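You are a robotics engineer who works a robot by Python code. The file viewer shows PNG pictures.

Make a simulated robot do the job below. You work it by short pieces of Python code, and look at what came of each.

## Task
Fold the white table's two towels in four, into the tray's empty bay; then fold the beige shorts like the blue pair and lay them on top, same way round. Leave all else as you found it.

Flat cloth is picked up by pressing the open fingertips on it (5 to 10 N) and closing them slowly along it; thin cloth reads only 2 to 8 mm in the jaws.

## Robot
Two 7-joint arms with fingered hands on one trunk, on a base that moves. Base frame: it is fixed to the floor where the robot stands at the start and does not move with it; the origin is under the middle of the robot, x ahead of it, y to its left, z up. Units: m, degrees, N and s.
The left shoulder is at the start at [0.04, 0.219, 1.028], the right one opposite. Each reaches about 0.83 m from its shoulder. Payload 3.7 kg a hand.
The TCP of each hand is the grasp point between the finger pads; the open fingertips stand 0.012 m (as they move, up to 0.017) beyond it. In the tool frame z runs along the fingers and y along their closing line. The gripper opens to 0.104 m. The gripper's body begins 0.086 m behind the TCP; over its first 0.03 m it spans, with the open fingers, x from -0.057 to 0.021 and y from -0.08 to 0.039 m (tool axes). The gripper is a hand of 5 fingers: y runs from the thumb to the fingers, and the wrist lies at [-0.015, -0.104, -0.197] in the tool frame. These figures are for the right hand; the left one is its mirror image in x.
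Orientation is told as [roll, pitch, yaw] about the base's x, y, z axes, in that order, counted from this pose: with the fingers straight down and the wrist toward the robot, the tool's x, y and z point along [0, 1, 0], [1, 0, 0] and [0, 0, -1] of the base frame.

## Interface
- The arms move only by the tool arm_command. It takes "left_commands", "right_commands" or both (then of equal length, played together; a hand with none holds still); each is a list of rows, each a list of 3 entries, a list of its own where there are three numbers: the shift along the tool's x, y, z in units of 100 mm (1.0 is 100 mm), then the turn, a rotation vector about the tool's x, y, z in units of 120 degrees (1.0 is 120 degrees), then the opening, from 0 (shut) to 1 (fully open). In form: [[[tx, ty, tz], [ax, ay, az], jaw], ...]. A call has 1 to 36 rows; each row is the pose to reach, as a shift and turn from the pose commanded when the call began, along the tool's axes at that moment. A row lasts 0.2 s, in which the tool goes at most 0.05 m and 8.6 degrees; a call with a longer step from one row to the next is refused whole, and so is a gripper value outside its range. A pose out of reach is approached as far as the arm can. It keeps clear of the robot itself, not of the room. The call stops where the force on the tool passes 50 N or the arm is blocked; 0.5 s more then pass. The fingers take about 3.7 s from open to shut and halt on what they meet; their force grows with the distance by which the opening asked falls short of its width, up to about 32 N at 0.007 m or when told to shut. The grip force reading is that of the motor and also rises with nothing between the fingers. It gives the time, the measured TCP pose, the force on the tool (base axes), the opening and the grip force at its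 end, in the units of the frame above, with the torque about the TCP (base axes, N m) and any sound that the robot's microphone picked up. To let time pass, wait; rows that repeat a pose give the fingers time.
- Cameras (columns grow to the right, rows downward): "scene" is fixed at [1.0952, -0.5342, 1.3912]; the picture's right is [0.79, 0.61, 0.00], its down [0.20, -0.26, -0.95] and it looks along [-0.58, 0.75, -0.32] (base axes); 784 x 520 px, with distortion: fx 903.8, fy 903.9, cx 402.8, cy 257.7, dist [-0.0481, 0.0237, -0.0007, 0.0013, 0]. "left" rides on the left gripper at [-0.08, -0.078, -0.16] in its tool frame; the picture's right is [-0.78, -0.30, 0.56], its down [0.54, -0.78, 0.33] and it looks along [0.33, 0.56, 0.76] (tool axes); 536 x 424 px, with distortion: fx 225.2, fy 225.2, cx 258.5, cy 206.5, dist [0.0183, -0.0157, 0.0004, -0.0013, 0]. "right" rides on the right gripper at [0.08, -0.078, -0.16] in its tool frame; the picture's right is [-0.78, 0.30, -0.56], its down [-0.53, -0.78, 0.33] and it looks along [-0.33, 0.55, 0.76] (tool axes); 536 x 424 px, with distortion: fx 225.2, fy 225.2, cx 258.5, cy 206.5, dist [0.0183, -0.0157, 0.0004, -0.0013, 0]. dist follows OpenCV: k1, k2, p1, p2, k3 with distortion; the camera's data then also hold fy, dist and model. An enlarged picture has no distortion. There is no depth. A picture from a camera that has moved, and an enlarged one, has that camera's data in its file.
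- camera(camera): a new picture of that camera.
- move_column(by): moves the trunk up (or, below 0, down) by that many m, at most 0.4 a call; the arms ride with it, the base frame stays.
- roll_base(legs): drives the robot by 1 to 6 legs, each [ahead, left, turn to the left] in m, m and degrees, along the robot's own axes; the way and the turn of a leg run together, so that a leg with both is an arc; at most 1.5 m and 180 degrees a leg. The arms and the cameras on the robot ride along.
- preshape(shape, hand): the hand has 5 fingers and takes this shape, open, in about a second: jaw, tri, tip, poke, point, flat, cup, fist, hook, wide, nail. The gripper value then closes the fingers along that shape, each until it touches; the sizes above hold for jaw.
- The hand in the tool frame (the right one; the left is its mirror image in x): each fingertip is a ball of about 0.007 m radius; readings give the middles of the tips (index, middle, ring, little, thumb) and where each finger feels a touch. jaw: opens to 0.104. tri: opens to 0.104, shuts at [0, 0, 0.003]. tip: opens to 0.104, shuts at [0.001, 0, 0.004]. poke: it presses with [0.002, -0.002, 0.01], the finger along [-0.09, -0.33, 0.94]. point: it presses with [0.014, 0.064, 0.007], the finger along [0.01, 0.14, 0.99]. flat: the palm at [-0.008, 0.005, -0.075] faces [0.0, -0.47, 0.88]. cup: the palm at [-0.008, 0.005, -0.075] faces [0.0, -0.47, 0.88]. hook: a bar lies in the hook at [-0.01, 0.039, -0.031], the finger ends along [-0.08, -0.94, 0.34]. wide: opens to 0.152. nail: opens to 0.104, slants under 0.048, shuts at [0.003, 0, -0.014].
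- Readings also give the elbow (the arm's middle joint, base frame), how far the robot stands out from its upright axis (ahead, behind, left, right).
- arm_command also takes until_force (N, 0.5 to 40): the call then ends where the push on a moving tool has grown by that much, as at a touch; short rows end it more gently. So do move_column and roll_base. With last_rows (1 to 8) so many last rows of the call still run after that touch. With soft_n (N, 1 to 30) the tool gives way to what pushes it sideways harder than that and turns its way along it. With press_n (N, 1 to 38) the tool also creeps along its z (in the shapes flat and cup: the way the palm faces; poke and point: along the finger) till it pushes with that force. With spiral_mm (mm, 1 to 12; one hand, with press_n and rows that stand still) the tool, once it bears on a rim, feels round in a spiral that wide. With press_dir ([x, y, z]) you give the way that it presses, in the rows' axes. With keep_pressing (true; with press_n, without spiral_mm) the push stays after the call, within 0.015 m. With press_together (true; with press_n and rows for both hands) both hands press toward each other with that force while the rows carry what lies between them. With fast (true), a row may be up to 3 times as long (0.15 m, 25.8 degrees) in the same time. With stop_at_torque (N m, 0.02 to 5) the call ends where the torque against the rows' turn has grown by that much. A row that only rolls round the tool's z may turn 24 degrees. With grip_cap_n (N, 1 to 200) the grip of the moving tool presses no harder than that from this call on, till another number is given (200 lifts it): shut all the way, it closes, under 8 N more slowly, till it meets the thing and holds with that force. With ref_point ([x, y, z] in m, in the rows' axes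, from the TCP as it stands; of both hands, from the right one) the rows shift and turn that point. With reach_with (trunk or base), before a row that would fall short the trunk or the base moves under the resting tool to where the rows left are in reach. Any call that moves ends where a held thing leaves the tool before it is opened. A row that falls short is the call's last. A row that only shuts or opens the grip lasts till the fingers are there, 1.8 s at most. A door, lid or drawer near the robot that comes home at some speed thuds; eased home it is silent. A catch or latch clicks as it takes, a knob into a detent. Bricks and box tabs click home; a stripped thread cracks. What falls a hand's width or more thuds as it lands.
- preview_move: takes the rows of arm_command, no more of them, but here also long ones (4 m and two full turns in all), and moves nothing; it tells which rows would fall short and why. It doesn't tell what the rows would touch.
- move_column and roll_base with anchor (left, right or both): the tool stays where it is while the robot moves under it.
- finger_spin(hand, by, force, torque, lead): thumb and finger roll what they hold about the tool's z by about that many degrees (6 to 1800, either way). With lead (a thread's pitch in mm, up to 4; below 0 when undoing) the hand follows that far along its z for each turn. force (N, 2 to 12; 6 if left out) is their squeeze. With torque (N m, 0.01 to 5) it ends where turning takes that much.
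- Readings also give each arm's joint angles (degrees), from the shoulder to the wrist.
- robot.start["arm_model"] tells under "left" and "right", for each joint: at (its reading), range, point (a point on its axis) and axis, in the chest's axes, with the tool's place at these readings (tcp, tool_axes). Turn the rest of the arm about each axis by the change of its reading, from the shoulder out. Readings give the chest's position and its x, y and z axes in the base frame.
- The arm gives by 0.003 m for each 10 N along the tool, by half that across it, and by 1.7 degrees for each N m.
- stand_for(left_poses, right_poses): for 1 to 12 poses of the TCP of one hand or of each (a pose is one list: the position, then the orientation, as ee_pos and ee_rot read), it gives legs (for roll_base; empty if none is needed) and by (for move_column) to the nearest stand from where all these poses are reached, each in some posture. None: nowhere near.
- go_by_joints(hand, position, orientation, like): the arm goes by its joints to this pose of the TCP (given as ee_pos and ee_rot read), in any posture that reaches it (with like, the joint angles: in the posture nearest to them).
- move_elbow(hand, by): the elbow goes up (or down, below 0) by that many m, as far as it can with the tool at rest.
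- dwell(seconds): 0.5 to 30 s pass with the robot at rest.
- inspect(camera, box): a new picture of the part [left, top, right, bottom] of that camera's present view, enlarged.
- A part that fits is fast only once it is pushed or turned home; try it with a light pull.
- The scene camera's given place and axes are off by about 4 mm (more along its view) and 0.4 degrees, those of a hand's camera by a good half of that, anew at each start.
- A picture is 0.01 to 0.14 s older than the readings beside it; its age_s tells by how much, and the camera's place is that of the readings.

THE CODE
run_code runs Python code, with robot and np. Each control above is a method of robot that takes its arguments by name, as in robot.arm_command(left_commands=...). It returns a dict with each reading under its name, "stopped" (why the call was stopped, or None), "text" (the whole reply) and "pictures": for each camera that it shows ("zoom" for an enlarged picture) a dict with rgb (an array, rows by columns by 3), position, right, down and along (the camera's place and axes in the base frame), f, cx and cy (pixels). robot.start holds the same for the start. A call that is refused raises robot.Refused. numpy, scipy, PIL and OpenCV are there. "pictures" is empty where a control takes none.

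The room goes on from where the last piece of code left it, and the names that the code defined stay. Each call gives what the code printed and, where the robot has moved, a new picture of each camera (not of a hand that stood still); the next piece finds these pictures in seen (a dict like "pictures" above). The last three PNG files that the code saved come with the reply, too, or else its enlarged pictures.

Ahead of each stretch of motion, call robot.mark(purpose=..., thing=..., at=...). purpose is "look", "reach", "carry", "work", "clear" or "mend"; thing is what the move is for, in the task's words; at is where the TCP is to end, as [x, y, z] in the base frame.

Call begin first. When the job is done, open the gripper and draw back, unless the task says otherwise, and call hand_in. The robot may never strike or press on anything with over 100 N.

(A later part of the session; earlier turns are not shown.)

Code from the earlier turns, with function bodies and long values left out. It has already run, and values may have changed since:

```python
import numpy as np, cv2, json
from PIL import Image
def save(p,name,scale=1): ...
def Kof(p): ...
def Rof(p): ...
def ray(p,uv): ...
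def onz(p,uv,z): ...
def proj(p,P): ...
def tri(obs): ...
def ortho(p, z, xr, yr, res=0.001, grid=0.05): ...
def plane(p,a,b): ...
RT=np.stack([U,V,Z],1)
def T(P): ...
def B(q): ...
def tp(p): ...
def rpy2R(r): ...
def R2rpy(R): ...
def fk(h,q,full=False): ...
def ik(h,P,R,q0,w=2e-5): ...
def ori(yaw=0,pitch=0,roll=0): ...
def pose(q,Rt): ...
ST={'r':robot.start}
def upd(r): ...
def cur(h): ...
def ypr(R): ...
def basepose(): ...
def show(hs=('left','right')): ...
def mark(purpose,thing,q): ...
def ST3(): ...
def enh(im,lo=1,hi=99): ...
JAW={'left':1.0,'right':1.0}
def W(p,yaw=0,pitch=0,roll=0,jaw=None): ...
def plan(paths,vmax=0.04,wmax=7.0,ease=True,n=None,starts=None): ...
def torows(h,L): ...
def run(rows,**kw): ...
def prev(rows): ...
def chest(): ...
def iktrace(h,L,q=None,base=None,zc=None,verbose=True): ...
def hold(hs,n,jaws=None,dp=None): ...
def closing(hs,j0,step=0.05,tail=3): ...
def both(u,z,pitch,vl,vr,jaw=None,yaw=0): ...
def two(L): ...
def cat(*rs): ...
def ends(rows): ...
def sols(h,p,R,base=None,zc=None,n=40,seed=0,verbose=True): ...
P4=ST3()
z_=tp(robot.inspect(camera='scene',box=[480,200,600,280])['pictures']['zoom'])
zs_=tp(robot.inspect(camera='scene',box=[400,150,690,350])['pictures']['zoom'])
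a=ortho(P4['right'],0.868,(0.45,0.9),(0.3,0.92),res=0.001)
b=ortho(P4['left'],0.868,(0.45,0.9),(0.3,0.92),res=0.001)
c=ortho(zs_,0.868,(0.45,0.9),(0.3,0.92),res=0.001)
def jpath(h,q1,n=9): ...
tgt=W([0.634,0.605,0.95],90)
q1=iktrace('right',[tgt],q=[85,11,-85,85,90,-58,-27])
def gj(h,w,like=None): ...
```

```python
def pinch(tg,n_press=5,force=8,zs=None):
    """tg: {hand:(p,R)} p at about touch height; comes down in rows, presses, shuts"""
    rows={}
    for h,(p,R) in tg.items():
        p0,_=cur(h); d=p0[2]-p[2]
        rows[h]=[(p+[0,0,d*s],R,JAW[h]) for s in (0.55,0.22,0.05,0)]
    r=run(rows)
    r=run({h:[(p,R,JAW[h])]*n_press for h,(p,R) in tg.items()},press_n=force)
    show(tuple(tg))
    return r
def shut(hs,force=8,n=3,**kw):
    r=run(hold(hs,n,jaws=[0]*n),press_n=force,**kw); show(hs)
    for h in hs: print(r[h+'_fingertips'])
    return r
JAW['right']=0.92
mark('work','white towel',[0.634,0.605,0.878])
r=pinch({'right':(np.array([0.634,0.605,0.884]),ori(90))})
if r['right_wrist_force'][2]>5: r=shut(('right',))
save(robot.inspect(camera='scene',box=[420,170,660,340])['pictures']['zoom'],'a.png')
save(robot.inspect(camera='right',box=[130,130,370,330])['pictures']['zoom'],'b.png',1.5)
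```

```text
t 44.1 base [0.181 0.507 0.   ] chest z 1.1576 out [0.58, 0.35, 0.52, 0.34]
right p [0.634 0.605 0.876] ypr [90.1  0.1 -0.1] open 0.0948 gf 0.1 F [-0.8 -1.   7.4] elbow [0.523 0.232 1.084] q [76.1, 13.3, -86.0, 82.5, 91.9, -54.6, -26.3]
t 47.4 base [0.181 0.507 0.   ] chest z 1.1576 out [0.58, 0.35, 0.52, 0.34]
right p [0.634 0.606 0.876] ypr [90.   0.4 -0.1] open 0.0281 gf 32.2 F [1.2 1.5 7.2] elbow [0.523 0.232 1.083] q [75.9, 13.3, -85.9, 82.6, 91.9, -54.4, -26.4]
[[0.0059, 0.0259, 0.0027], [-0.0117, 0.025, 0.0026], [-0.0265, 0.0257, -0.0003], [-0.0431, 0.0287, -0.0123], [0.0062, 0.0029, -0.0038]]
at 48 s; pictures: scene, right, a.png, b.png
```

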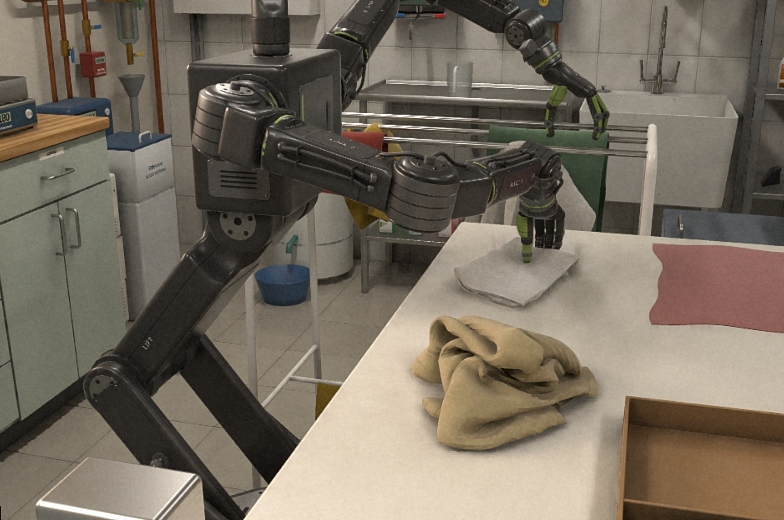

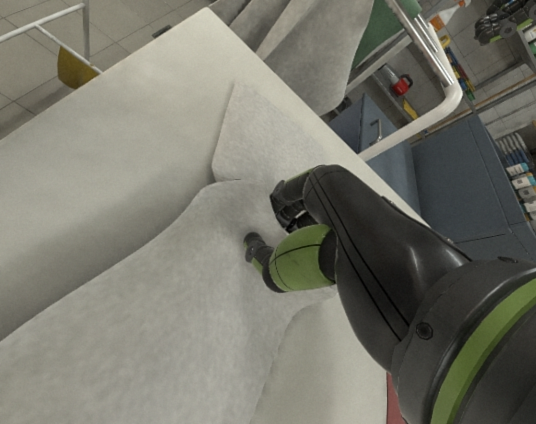

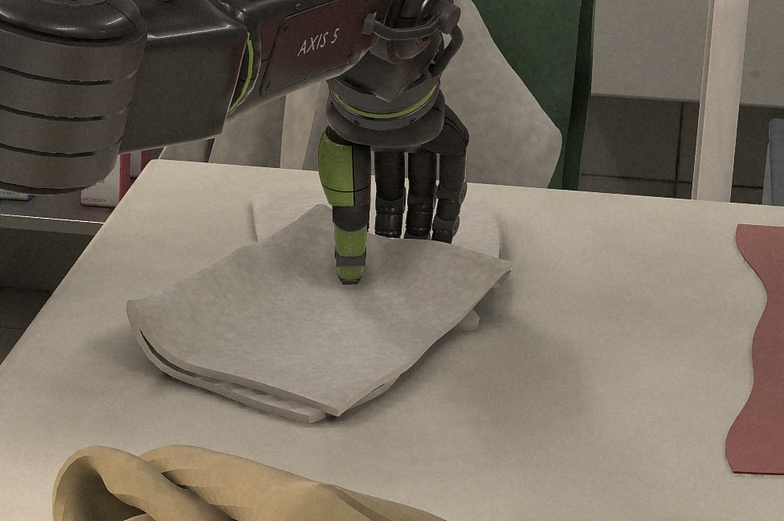

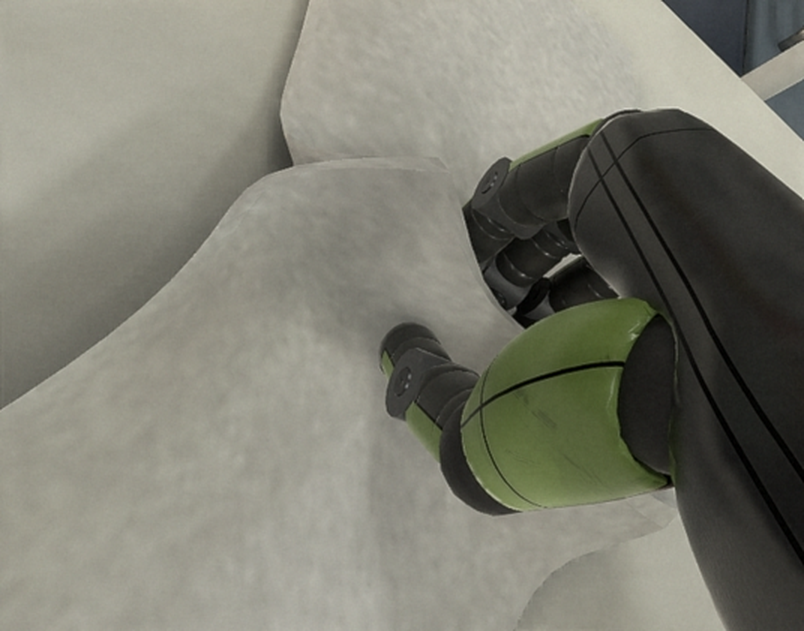

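```python
p=robot.camera(camera='left')['pictures']['left']; save(p,'a.png',1.8)
save(robot.inspect(camera='scene',box=[480,215,600,295])['pictures']['zoom'],'b.png')
print(r['text'][:1200])
```

```text
time: 47.4
left_ee_pos: [0.2808, 1.0693, 1.0591]
left_ee_rot: [0.0, 0.0, 23.1]
left_wrist_force: [0.2, 0.1, -0.5]
left_mean force: [0.02, 0.13, -0.4]
left_wrist_torque: [-0.01, -0.01, -0.01]
left_opening: 0.0711
left_finger_force: 0.1
left_shape: jaw
left_fingertips: [[-0.0061, 0.0431, 0.0037], [0.0109, 0.0438, 0.0041], [0.0276, 0.0439, 0.0004], [0.043, 0.0445, -0.0126], [-0.0004, -0.0444, 0.0034]]
left_joint angles: [-18.3, 133.7, 7.2, 105.4, 109.0, -32.6, 30.4]
left_elbow: [-0.0938, 0.9957, 1.3619]
right_ee_pos: [0.3428, 0.8074, 0.876]
right_ee_rot: [-0.1, -0.4, 113.3]
right_wrist_force: [0.5, 1.8, 7.2]
right_mean force: [-0.33, 1.93, 6.95]
right_wrist_torque: [0.08, 0.03, 0.05]
right_opening: 0.0281
right_finger_force: 32.2
right_shape: jaw
right_fingertips: [[0.0059, 0.0259, 0.0027], [-0.0117, 0.025, 0.0026], [-0.0265, 0.0257, -0.0003], [-0.0431, 0.0287, -0.0123], [0.0062, 0.0029, -0.0038]]
right_joint angles: [75.9, 13.3, -85.9, 82.6, 91.9, -54.4, -26.4]
right_elbow: [0.389, 0.4201, 1.083]
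right joints allow a turn about the tool's z of: [160.0, -70.0]
trunk travel left (down, up): [-0.395, 0.077]
robot x, y, heading: [-0.0346, 0.5373, 23.3]
stands out: [0.58, 0.35, 0.52, 0.34
at 48 s; pictures: a.png, b.png
```

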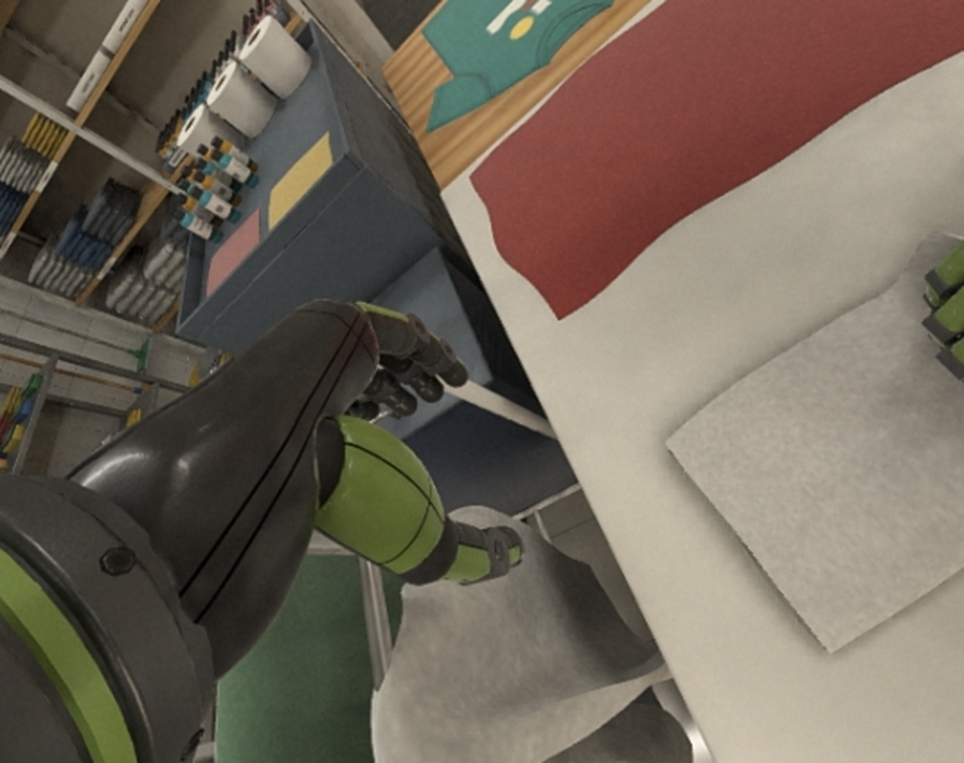

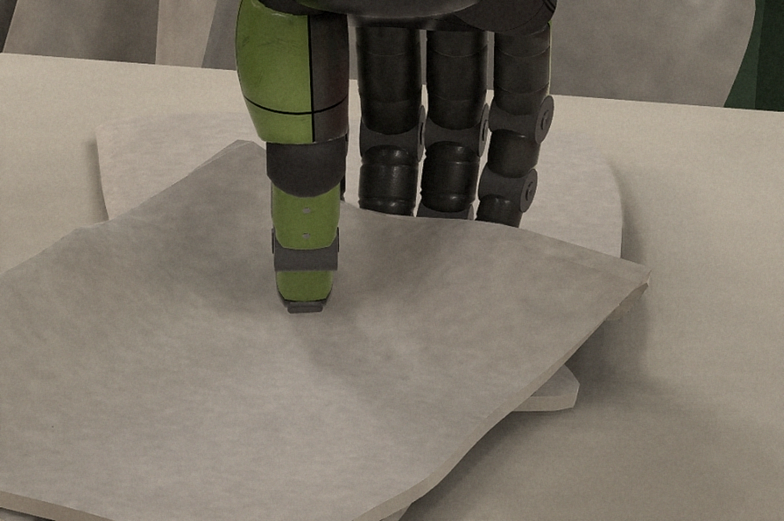

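```python
mark('carry','white towel',[0.634,0.595,0.96])
rows=plan({'right':[W([0.634,0.60,0.96],90)]},vmax=0.012)
r=run(rows); show(('right',)); print(r['right_fingertips'])
save(robot.inspect(camera='scene',box=[420,170,660,340])['pictures']['zoom'],'a.png')
p=robot.camera(camera='left')['pictures']['left']; save(p,'b.png',1.5)
```

```text
t 50.5 base [0.181 0.507 0.   ] chest z 1.1576 out [0.58, 0.35, 0.52, 0.34]
right p [0.634 0.599 0.955] ypr [90.1 -0.2  0.1] open 0.0207 gf 31.8 F [-0.4 -0.1 -0.2] elbow [0.53  0.226 1.122] q [82.8, 14.3, -80.8, 85.6, 95.7, -62.2, -22.4]
[[0.0049, 0.0252, 0.0045], [-0.0109, 0.0225, 0.0035], [-0.0269, 0.0187, -0.0007], [-0.0431, 0.0209, -0.0117], [0.0061, 0.0043, -0.0033]]
at 51 s; pictures: scene, right, a.png, b.png
```

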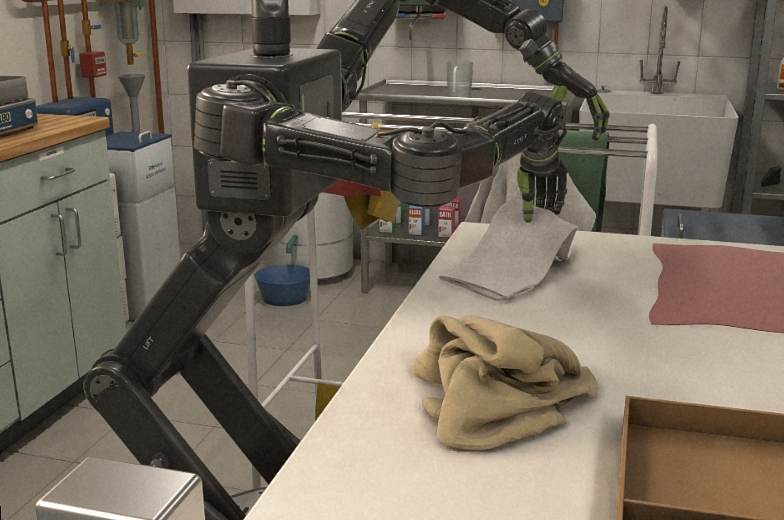

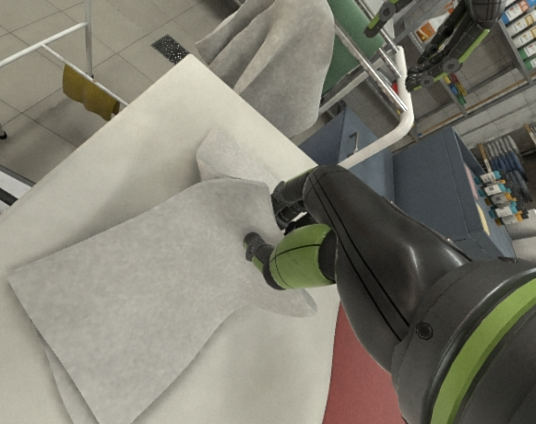

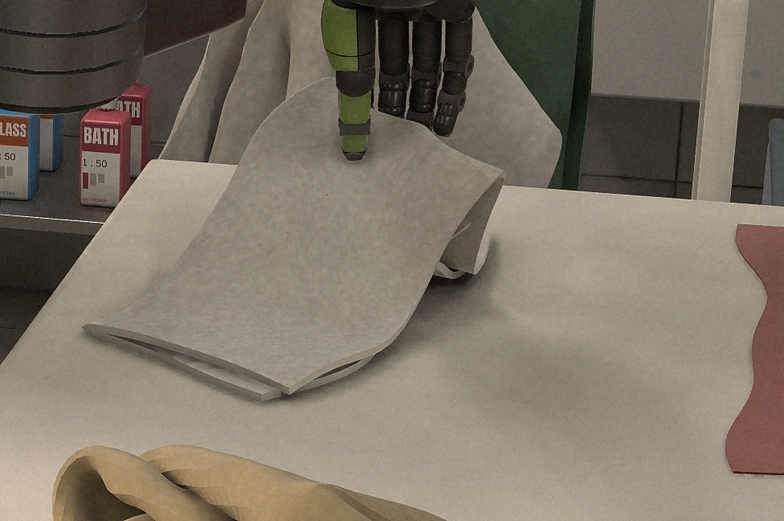

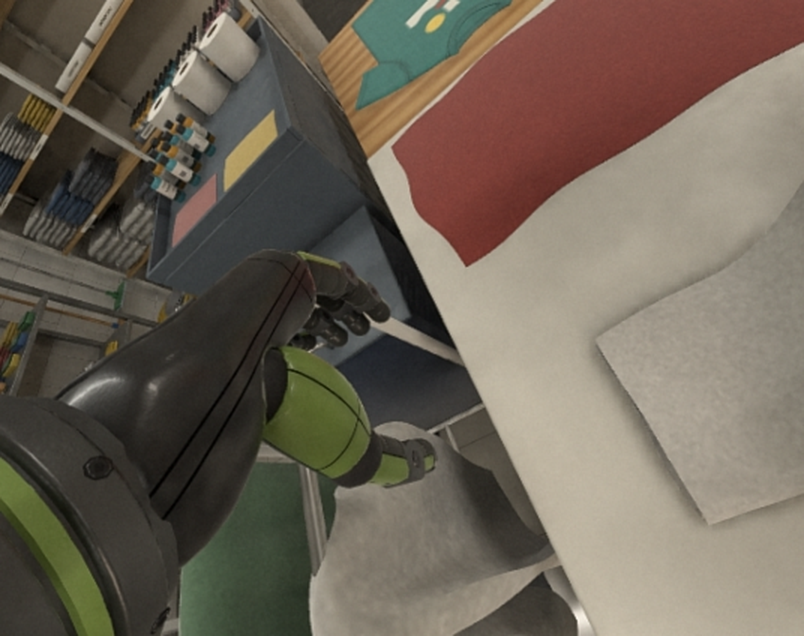

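```python
mark('carry','white towel',[0.64,0.585,1.11])
rows=plan({'right':[W([0.64,0.585,1.11],90)]},vmax=0.02)
r=run(rows); show(('right',)); print(r['right_fingertips'])
save(robot.inspect(camera='scene',box=[400,90,680,320])['pictures']['zoom'],'a.png')
p=robot.camera(camera='left')['pictures']['left']; save(p,'b.png',1.5)
```

```text
t 52.8 base [0.181 0.507 0.   ] chest z 1.1565 out [0.58, 0.35, 0.52, 0.34]
right p [0.64  0.586 1.11 ] ypr [90.  -0.3  0.1] open 0.0207 gf 32.4 F [ 0.  -0.4 -0.9] elbow [0.529 0.235 1.207] q [98.0, 12.7, -72.6, 78.2, 107.8, -76.0, -21.8]
[[0.0049, 0.0252, 0.0045], [-0.0109, 0.0225, 0.0035], [-0.0269, 0.0187, -0.0007], [-0.0431, 0.0209, -0.0117], [0.0061, 0.0043, -0.0033]]
at 53 s; pictures: scene, right, a.png, b.png
```

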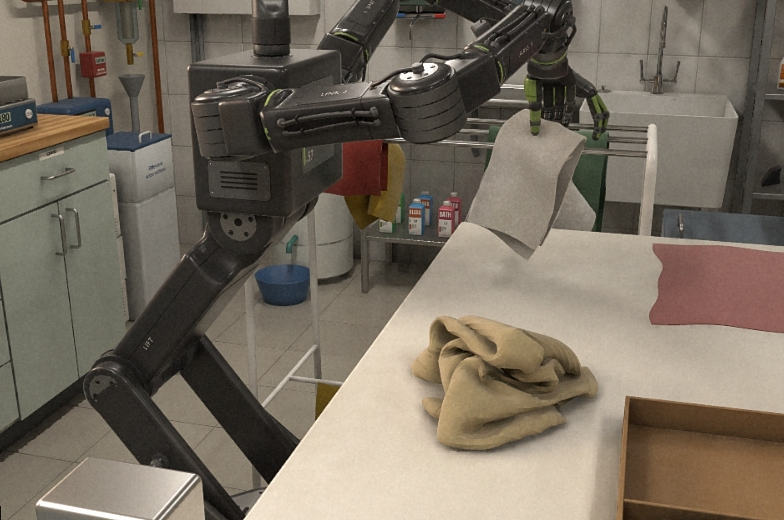

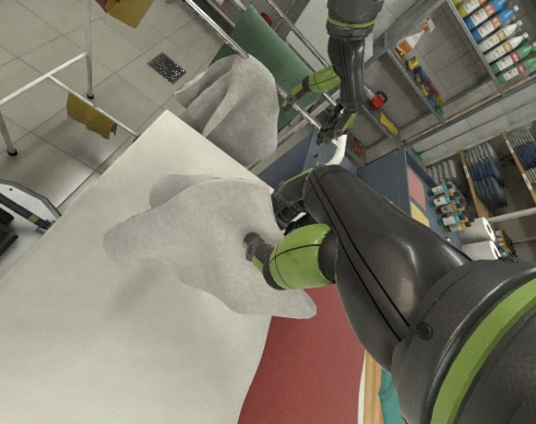

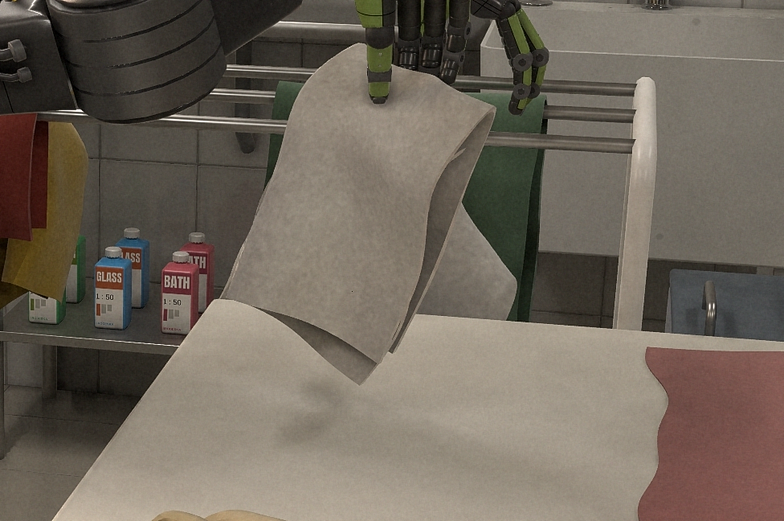

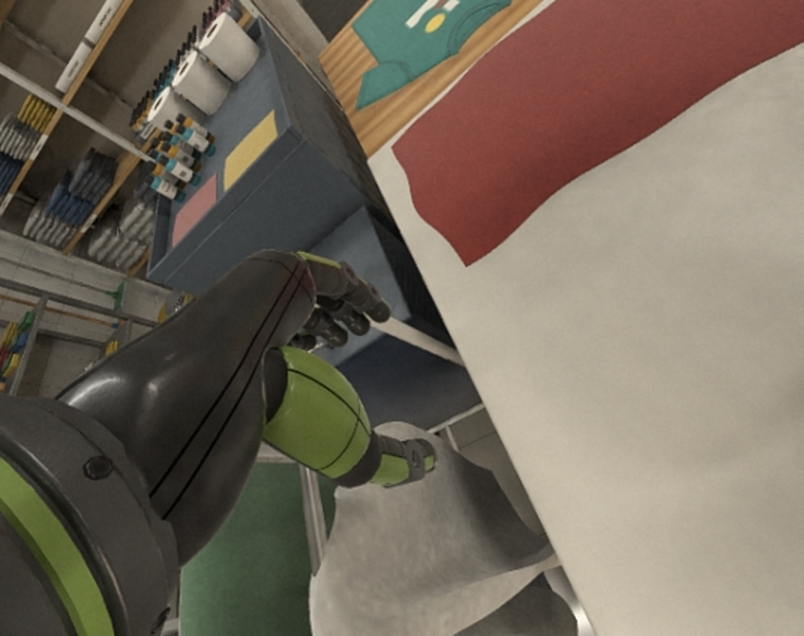

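```python
def onplane(p,uv,ax,val):
    o,v=ray(p,uv); return o+v*(val-o[ax])/v[ax]
P5=ST3()
za=tp(robot.inspect(camera='scene',box=[400,90,680,320])['pictures']['zoom'])
for n,uv in dict(nearbot=(220,298),farbot=(378,362),tip=(361,384),fartop=(495,108),ridge=(360,43),neartop=(305,85),thumb=(379,98)).items():
    print(n,onplane(za,uv,1,0.59))
print(tri([(za,(495,108)),(P5['right'],(317,314))]), tri([(za,(220,298)),(P5['right'],(103,238))]))
print(proj(za,[0.634,0.59,1.113]))
save(robot.inspect(camera='right',box=[80,140,340,340])['pictures']['zoom'],'a.png',1.8)
save(robot.inspect(camera='scene',box=[450,100,610,270])['pictures']['zoom'],'b.png',1.3)
```

```text
nearbot [0.515 0.59  0.935]
farbot [0.641 0.59  0.892]
tip [0.628 0.59  0.873]
fartop [0.717 0.59  1.096]
ridge [0.616 0.59  1.139]
neartop [0.576 0.59  1.106]
thumb [0.632 0.59  1.099]
(array([0.722, 0.562, 1.105]), [0.004567966272670159, 0.004567966272669954]) (array([0.522, 0.575, 0.939]), [0.004204271660259152, 0.004204271660259132])
[[383.071  79.428]]
at 54 s; pictures: a.png, b.png
```

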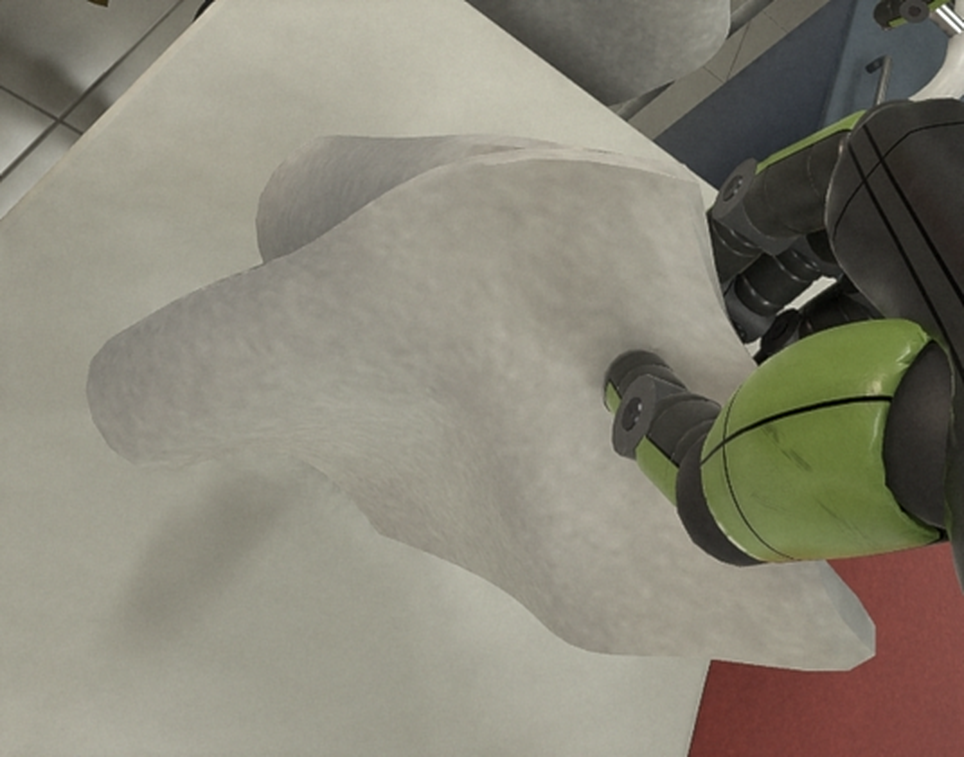

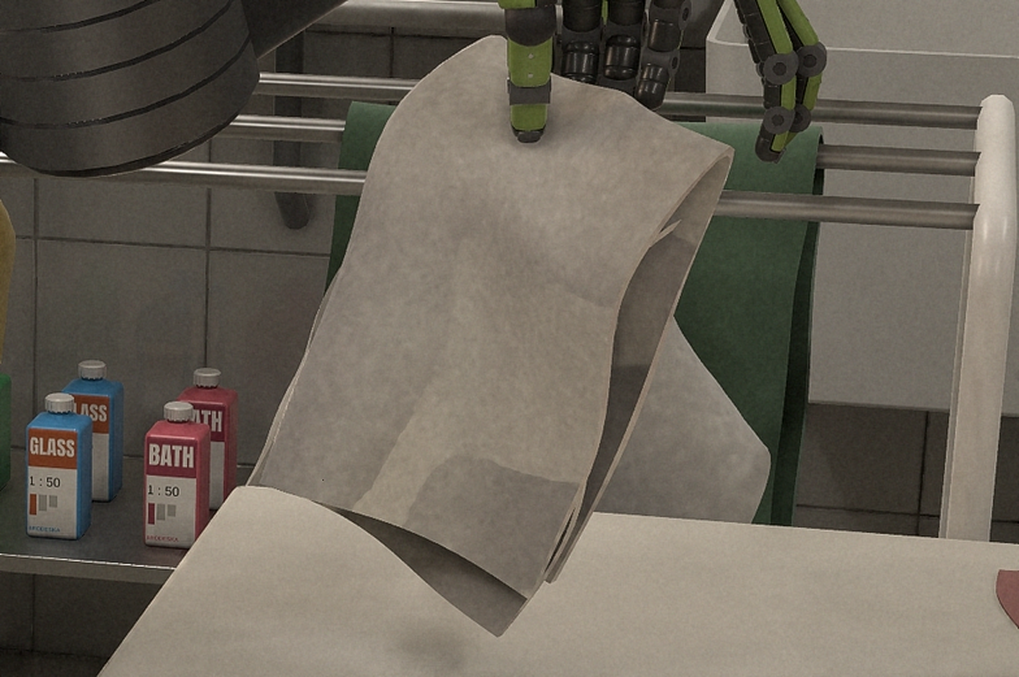

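```python
def leg_to(u,v,hd,frm=None):
    b=basepose() if frm is None else np.array(frm); d=np.array([u-b[0],v-b[1]]); t=np.radians(hd-b[2])
    a=np.radians(b[2])+t/2; c,s=np.cos(a),np.sin(a)
    e=np.array([c*d[0]+s*d[1],-s*d[0]+c*d[1]])/np.sinc(t/2/np.pi)
    return [float(round(e[0],4)),float(round(e[1],4)),float(round(np.degrees(t),2))]
BAY=(0.185,0.10,38)
lay=[W([0.9,0.12,1.22],30,18,-12),W([1.04,-0.028,1.15],0,28,-19),W([1.07,-0.028,1.085],0,30,-19),W([1.0,-0.028,1.035],0,30,-19),W([0.895,-0.028,0.905],0,28,-19)]
iktrace('right',[W([0.62,0.33,1.2],90,5,-3),W([0.76,0.22,1.23],58,12,-8)]+lay,base=BAY)
print(leg_to(*BAY))
mark('carry','white towel',[0.5,0.444,1.11])
r=upd(robot.roll_base(legs=[leg_to(*BAY)])); show()
```

```text
right [0.62 0.33 1.2 ] [90.  5. -3.] err 0.000 [108.  39. -70.  95.  98. -78.   9.] elb [ 0.66 -0.04  1.24]
right [0.76 0.22 1.23] [58. 12. -8.] err 0.000 [112.  55. -72.  98.  81. -82.  22.] elb [ 0.65 -0.14  1.24]
right [0.9  0.12 1.22] [ 30.  18. -12.] err 0.000 [111.  61. -77.  88.  60. -81.  29.] elb [ 0.64 -0.16  1.22]
right [ 1.04  -0.028  1.15 ] [  0.  28. -19.] err 0.000 [102.  63. -86.  70.  31. -72.  46.] elb [ 0.65 -0.17  1.19]
right [ 1.07  -0.028  1.085] [  0.  30. -19.] err 0.000 [ 94.  61. -88.  64.  26. -62.  54.] elb [ 0.65 -0.16  1.17]
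right [ 1.    -0.028  1.035] [  0.  30. -19.] err 0.000 [ 89.  71. -91.  88.  21. -72.  67.] elb [ 0.63 -0.21  1.15]
right [ 0.895 -0.028  0.905] [  0.  28. -19.] err 0.000 [ 76.  76. -99. 108.  10. -81.  90.] elb [ 0.61 -0.23  1.13]
[-0.1309, -0.3936, 38.0]
t 56.9 base [ 0.179  0.095 36.9  ] chest z 1.1563 out [0.58, 0.35, 0.52, 0.34]
left p [0.359 0.691 1.06 ] ypr [36.8 -0.   0. ] open 0.0711 gf 0.0 F [ 0.2  0.5 -0.1] elbow [0.011 0.532 1.361] q [-18.1, 133.6, 7.2, 105.5, 109.1, -32.8, 30.3]
right p [0.499 0.439 1.111] ypr [127.   -0.2   0. ] open 0.0175 gf 32.0 F [ 0.5 -0.  -1. ] elbow [0.621 0.092 1.207] q [98.0, 12.8, -72.6, 78.2, 107.8, -76.0, -21.9]
at 57 s; pictures: scene, right, left
```

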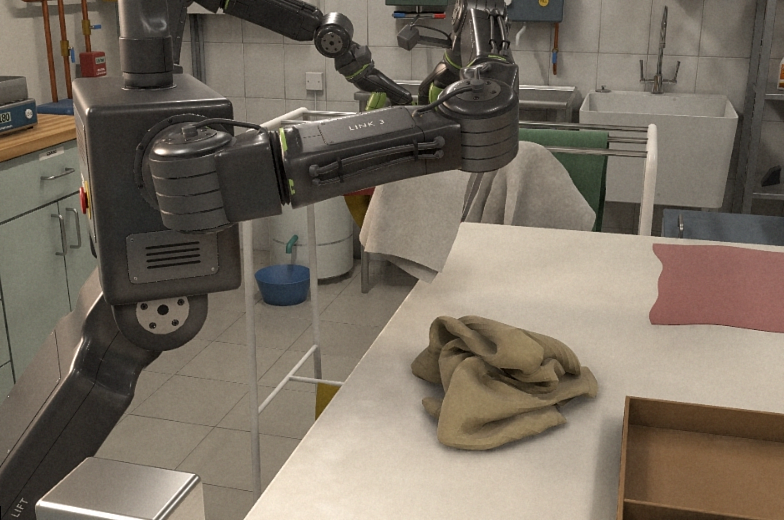

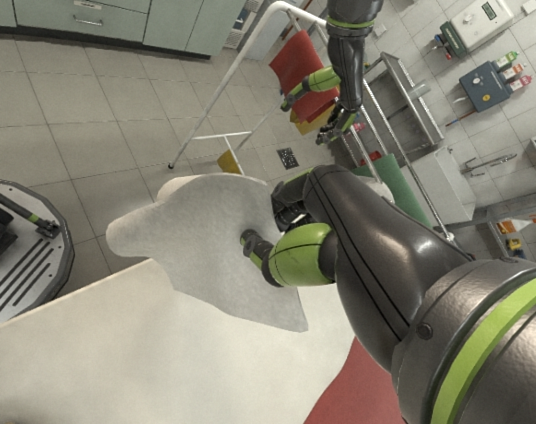

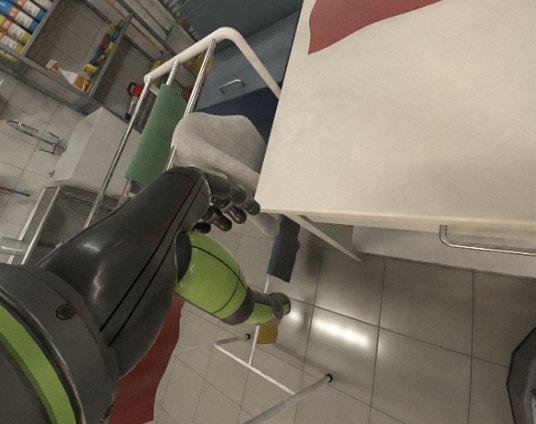

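```python
P6=ST3(); print(onz(P6['left'],(256.5,209),0.853),onz(P6['left'],(309,53.5),0.857))
rows=plan({'right':[W([0.62,0.35,1.21],95,4,-3),W([0.76,0.22,1.235],60,12,-8),W([0.9,0.09,1.215],28,20,-14),W([1.02,-0.028,1.16],0,27,-19)]},vmax=0.035,wmax=6)
prev(rows)
mark('carry','white towel',[1.02,-0.028,1.16])
r=run(rows); show(('right',))
save(robot.inspect(camera='scene',box=[560,120,784,520])['pictures']['zoom'],'a.png')
```

```text
[0.457 0.873 0.853] [0.857 0.825 0.857]
26 rows; every row is in reach
right fingertips at the last pose, as now bent (base frame): [[0.969, 0.392, 1.167], [0.967, 0.374, 1.168], [0.968, 0.359, 1.175], [0.967, 0.348, 1.191], [0.948, 0.389, 1.162]]
t 67.1 base [ 0.179  0.095 36.9  ] chest z 1.1559 out [0.64, 0.35, 0.52, 0.65]
right p [ 1.02  -0.027  1.159] ypr [  0.2  26.9 -18.9] open 0.0165 gf 31.8 F [ 1.5  0.4 -0.6] elbow [ 0.633 -0.174  1.203] q [106.1, 62.1, -89.7, 72.2, 34.0, -73.9, 45.5]
at 67 s; pictures: scene, right, a.png
```

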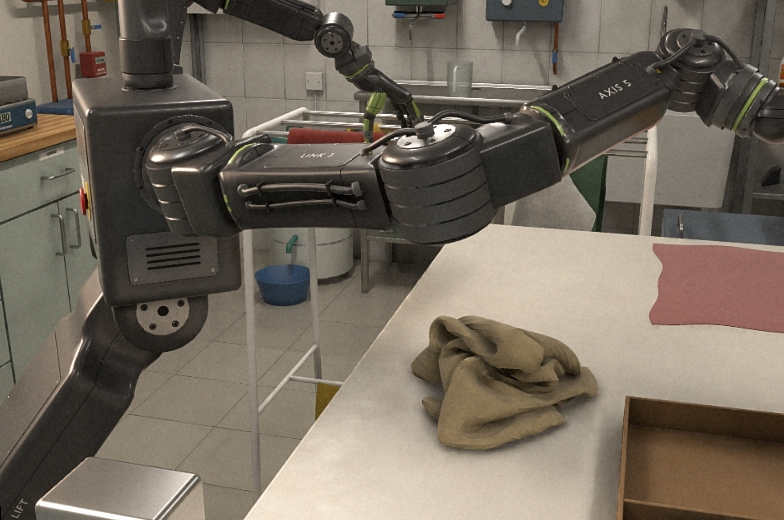

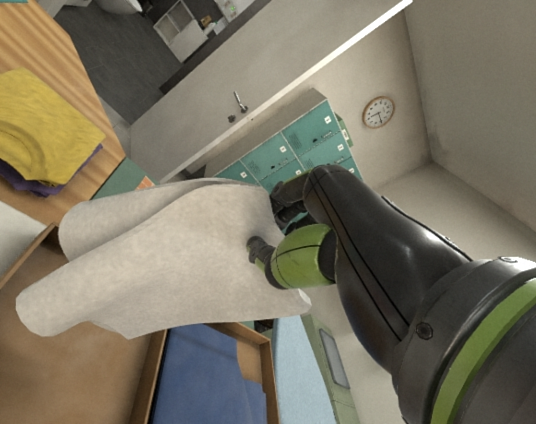

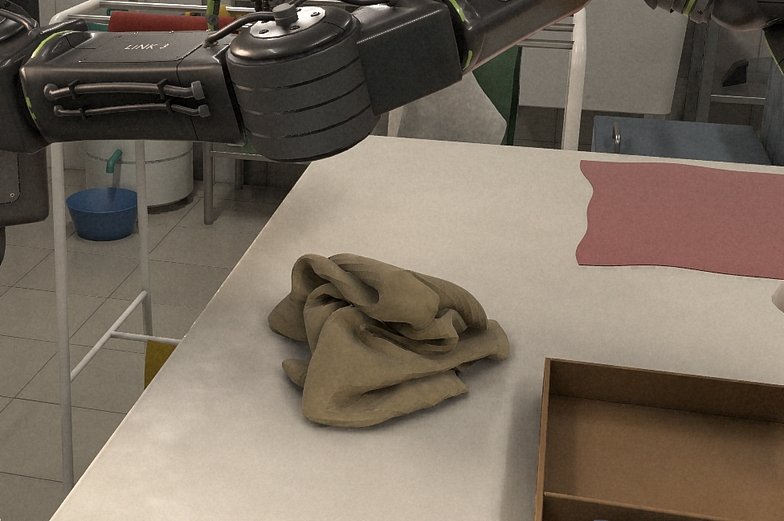

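```python
P7=ST3(); p=P7['right']
zb=tp(robot.inspect(camera='scene',box=[560,120,784,520])['pictures']['zoom'])
print(p['position'])
print('near corner',tri([(zb,(772,297)),(p,(17,305))]),tri([(zb,(782,310)),(p,(40,337))]))
for z in (0.897,):
    print('rim far-left',onz(p,(53,225),z),'divider',onz(p,(166,331),z),onz(p,(148,423),z),'far right',onz(p,(269,340),z),'left wall',onz(p,(0,282),z))
for n,uv in dict(nb=(17,305),nb2=(40,337),fb=(130,339),back=(60,225),back2=(70,260)).items():
    print(n,[onz(p,uv,z) for z in (0.93,0.96,1.0)])
Image.fromarray(ortho(p,0.897,(0.75,1.3),(-0.55,0.25),res=0.001)).save('a.png')
save(robot.inspect(camera='right',box=[0,160,330,424])['pictures']['zoom'],'b.png',1.8)
```

```text
[0.894 0.1   1.235]
near corner (array([0.996, 0.057, 0.98 ]), [0.005909280369681369, 0.005909280369681338]) (array([0.99 , 0.028, 0.978]), [0.00370119360116625, 0.0037011936011662936])
rim far-left [1.144 0.066 0.897] divider [ 1.069 -0.154  0.897] [ 0.956 -0.157  0.897] far right [ 1.145 -0.498  0.897] left wall [1.053 0.069 0.897]
nb [array([1.024, 0.048, 0.93 ]), array([1.011, 0.053, 0.96 ]), array([0.994, 0.06 , 1.   ])]
nb2 [array([1.004, 0.015, 0.93 ]), array([0.993, 0.024, 0.96 ]), array([0.978, 0.035, 1.   ])]
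fb [array([ 1.027, -0.078,  0.93 ]), array([ 1.014, -0.06 ,  0.96 ]), array([ 0.997, -0.037,  1.   ])]
back [array([1.124, 0.064, 0.93 ]), array([1.101, 0.067, 0.96 ]), array([1.071, 0.072, 1.   ])]
back2 [array([1.088, 0.032, 0.93 ]), array([1.069, 0.038, 0.96 ]), array([1.043, 0.047, 1.   ])]
at 70 s; pictures: a.png, b.png
```

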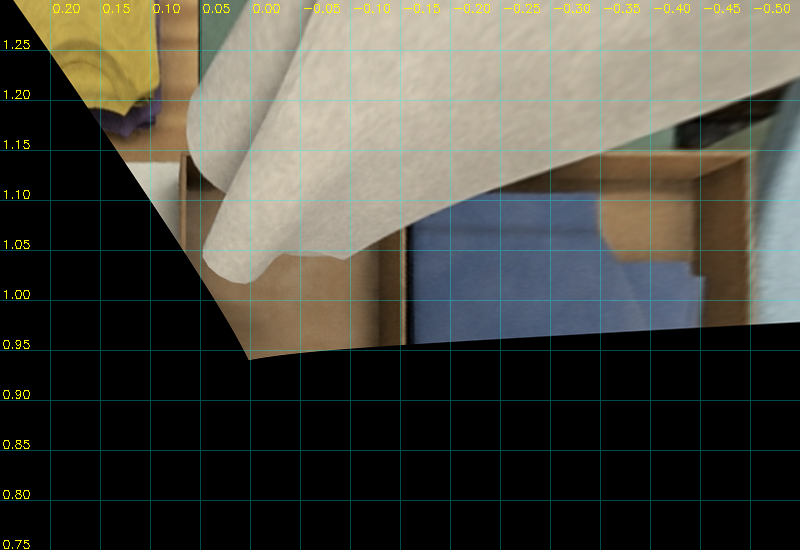

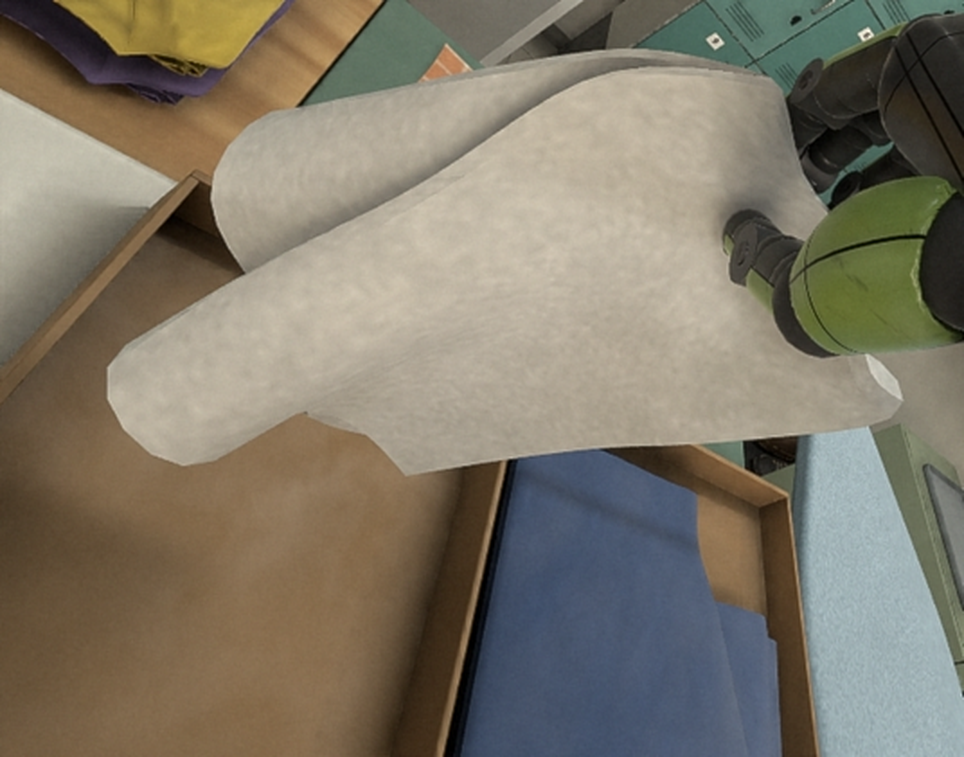

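```python
rows=plan({'right':[W([1.08,-0.064,1.115],-4,32,-19),W([1.088,-0.066,1.078],-5,33,-19),W([1.05,-0.063,1.046],-6,33,-19),W([1.0,-0.057,1.012],-7,32,-19)]},vmax=0.018,wmax=5)
prev(rows)
mark('carry','white towel',[0.88,-0.04,0.90])
r=run(rows); show(('right',))
save(robot.inspect(camera='scene',box=[584,280,784,520])['pictures']['zoom'],'a.png')
save(robot.inspect(camera='right',box=[0,120,330,424])['pictures']['zoom'],'b.png',1.8)
```

```text
15 rows; every row is in reach
right fingertips at the last pose, as now bent (base frame): [[0.963, 0.354, 1.021], [0.963, 0.337, 1.023], [0.96, 0.321, 1.029], [0.954, 0.31, 1.044], [0.942, 0.345, 1.015]]
t 73.4 base [ 0.179  0.095 36.9  ] chest z 1.1563 out [0.6, 0.35, 0.52, 0.66]
right p [ 1.    -0.056  1.012] ypr [ -7.   32.4 -19.2] open 0.0165 gf 32.2 F [1.4 0.2 0. ] elbow [ 0.623 -0.203  1.15 ] q [87.6, 68.7, -93.8, 84.4, 17.0, -74.7, 74.4]
at 74 s; pictures: scene, right, a.png, b.png
```

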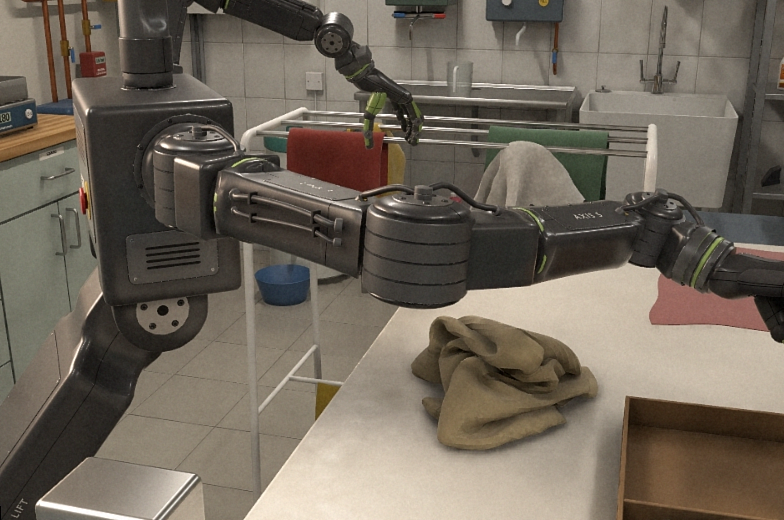

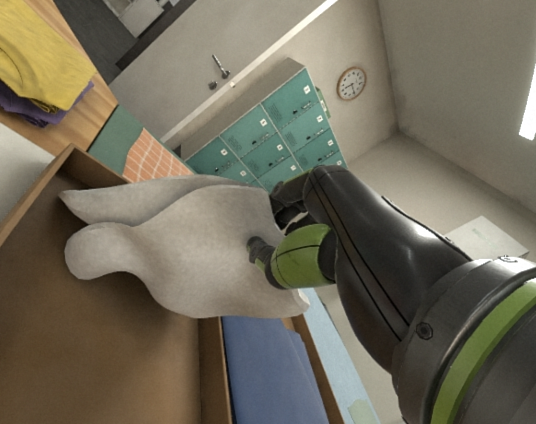

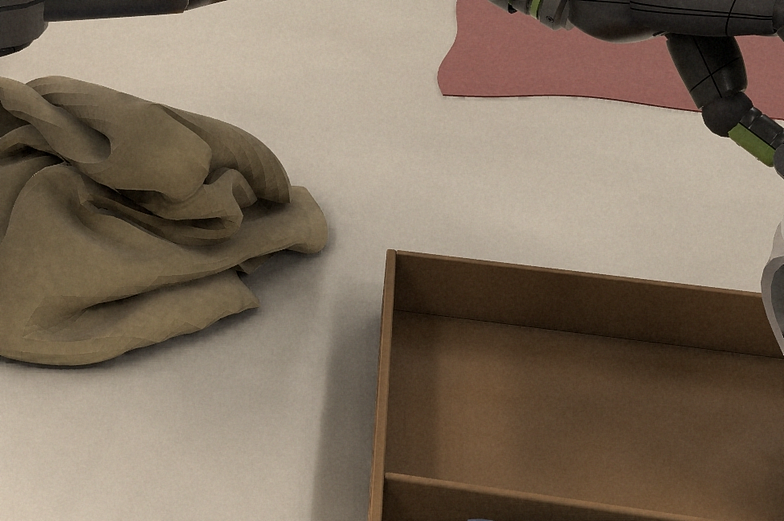

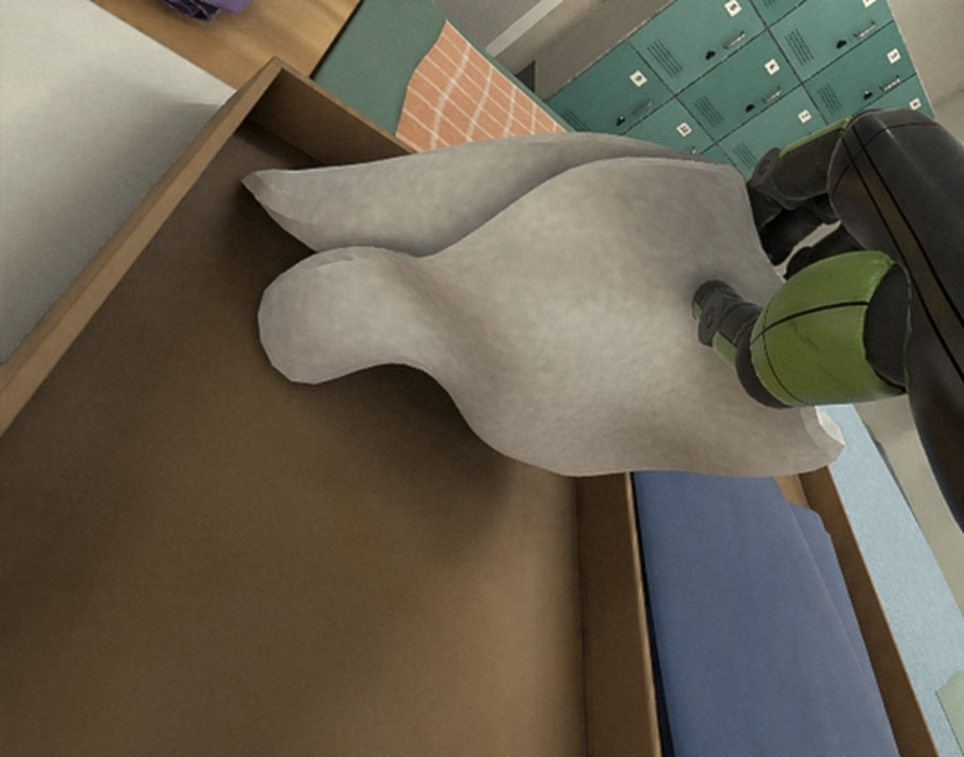

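```python
p=ST3()['right']
for n,uv in dict(front=(66,255),front2=(80,279),back=(59,195),bulge=(165,308)).items(): print(n,[onz(p,uv,z) for z in (0.86,0.88)])
print('floor corner',onz(p,(73,170),0.86),onz(p,(72,146),0.897))
```

```text
front [array([1.048, 0.018, 0.86 ]), array([1.032, 0.024, 0.88 ])]
front2 [array([ 1.029, -0.   ,  0.86 ]), array([1.016, 0.008, 0.88 ])]
back [array([1.111, 0.047, 0.86 ]), array([1.09, 0.05, 0.88])]
bulge [array([ 1.026, -0.099,  0.86 ]), array([ 1.013, -0.081,  0.88 ])]
floor corner [1.157 0.048 0.86 ] [1.143 0.067 0.897]
at 74 s; pictures: none, as the robot has not moved
```

```python
rows=plan({'right':[W([0.945,-0.05,0.992],-7,32,-19),W([0.90,-0.044,0.955],-7,30,-18),W([0.872,-0.04,0.906],-7,27,-15)]},vmax=0.016,wmax=5)
prev(rows)
r=run(rows); show(('right',))
save(robot.inspect(camera='scene',box=[584,280,784,520])['pictures']['zoom'],'a.png',1.3)
```

```text
13 rows; every row is in reach
right fingertips at the last pose, as now bent (base frame): [[0.839, 0.32, 0.913], [0.839, 0.302, 0.915], [0.837, 0.286, 0.921], [0.833, 0.274, 0.936], [0.817, 0.31, 0.91]]
t 76.9 base [ 0.179  0.095 36.9  ] chest z 1.1571 out [0.58, 0.35, 0.52, 0.59]
right p [ 0.871 -0.04   0.907] ypr [ -7.3  26.7 -14.8] open 0.0163 gf 31.9 F [ 1.3 -0.2  0.7] elbow [ 0.599 -0.24   1.134] q [77.5, 76.3, -99.5, 110.7, 13.8, -85.5, 94.3]
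at 77 s; pictures: scene, right, a.png
```

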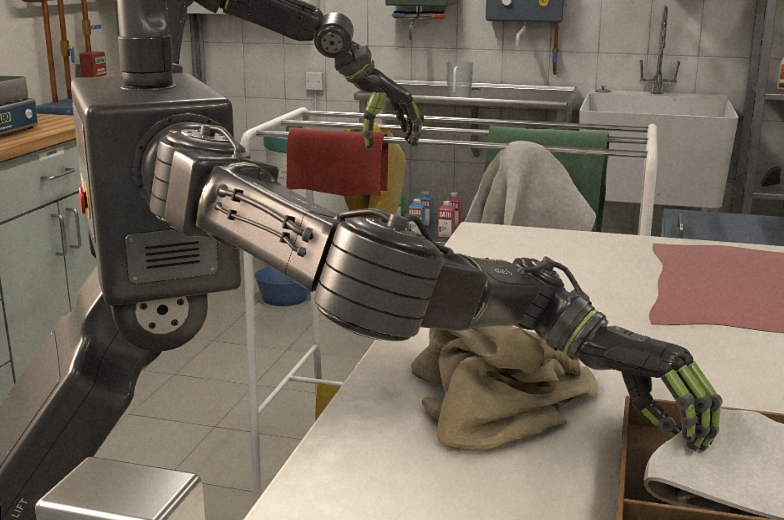

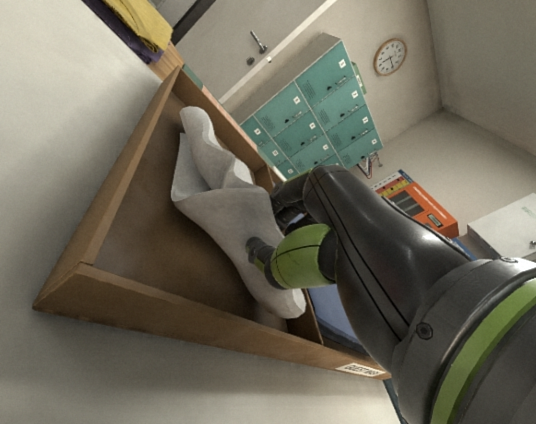

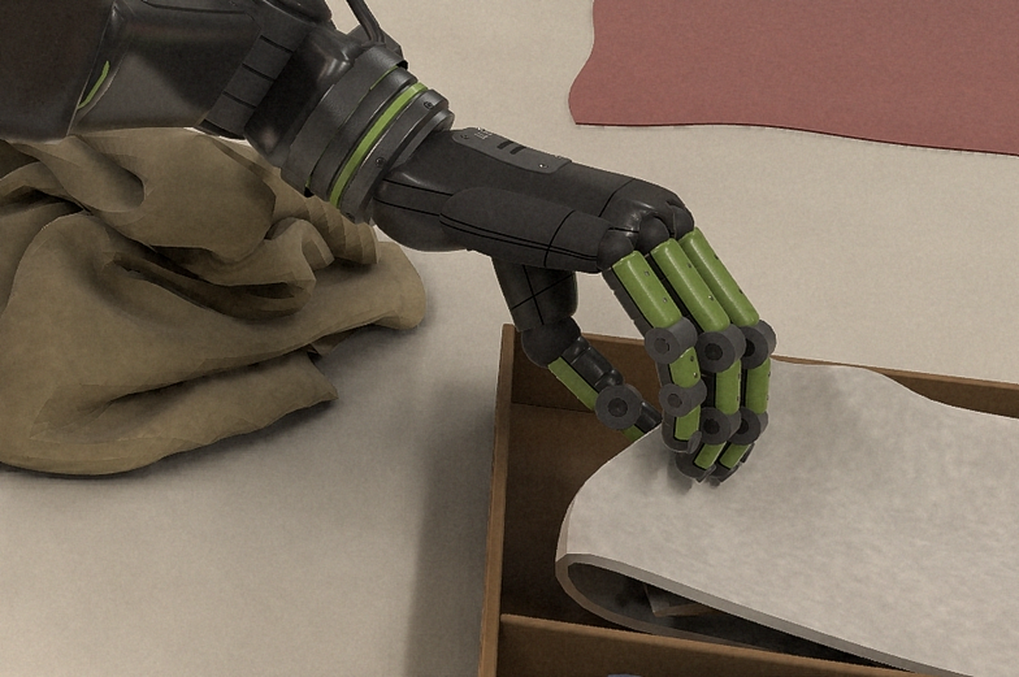

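```python
p0,R0_=cur('right')
rel={'right':[(p0+np.array([0,0,-0.001])*min(i,3),R0_,j) for i,j in enumerate([0.3,0.4,0.48,0.48,0.48],1)]}
J0=dict(JAW); JAW.update(right=0.48)
go=plan({'right':[W([0.862,-0.04,0.95],-7,22,-12),W([0.87,-0.07,1.02],0,8,-4,jaw=0.6),W([0.88,-0.10,1.07],5,0,0,jaw=0.7)]},starts=ends(rel),vmax=0.025)
JAW.update(J0)
mark('clear','white towel',[0.88,-0.10,1.07])
r=run(cat(rel,go)); show(('right',))
save(robot.inspect(camera='scene',box=[584,280,784,520])['pictures']['zoom'],'a.png',1.3)
save(robot.inspect(camera='right',box=[40,20,340,320])['pictures']['zoom'],'b.png',1.8)
```

```text
t 80.7 base [ 0.179  0.095 36.9  ] chest z 1.1573 out [0.57, 0.35, 0.52, 0.65]
right p [ 0.88 -0.1   1.07] ypr [ 5.2 -0.3  0. ] open 0.0754 gf 0.0 F [ 0.1  0.1 -0.3] elbow [ 0.556 -0.288  1.166] q [96.3, 88.2, -75.8, 91.9, 70.1, -79.9, 33.7]
at 81 s; pictures: scene, right, a.png, b.png
```

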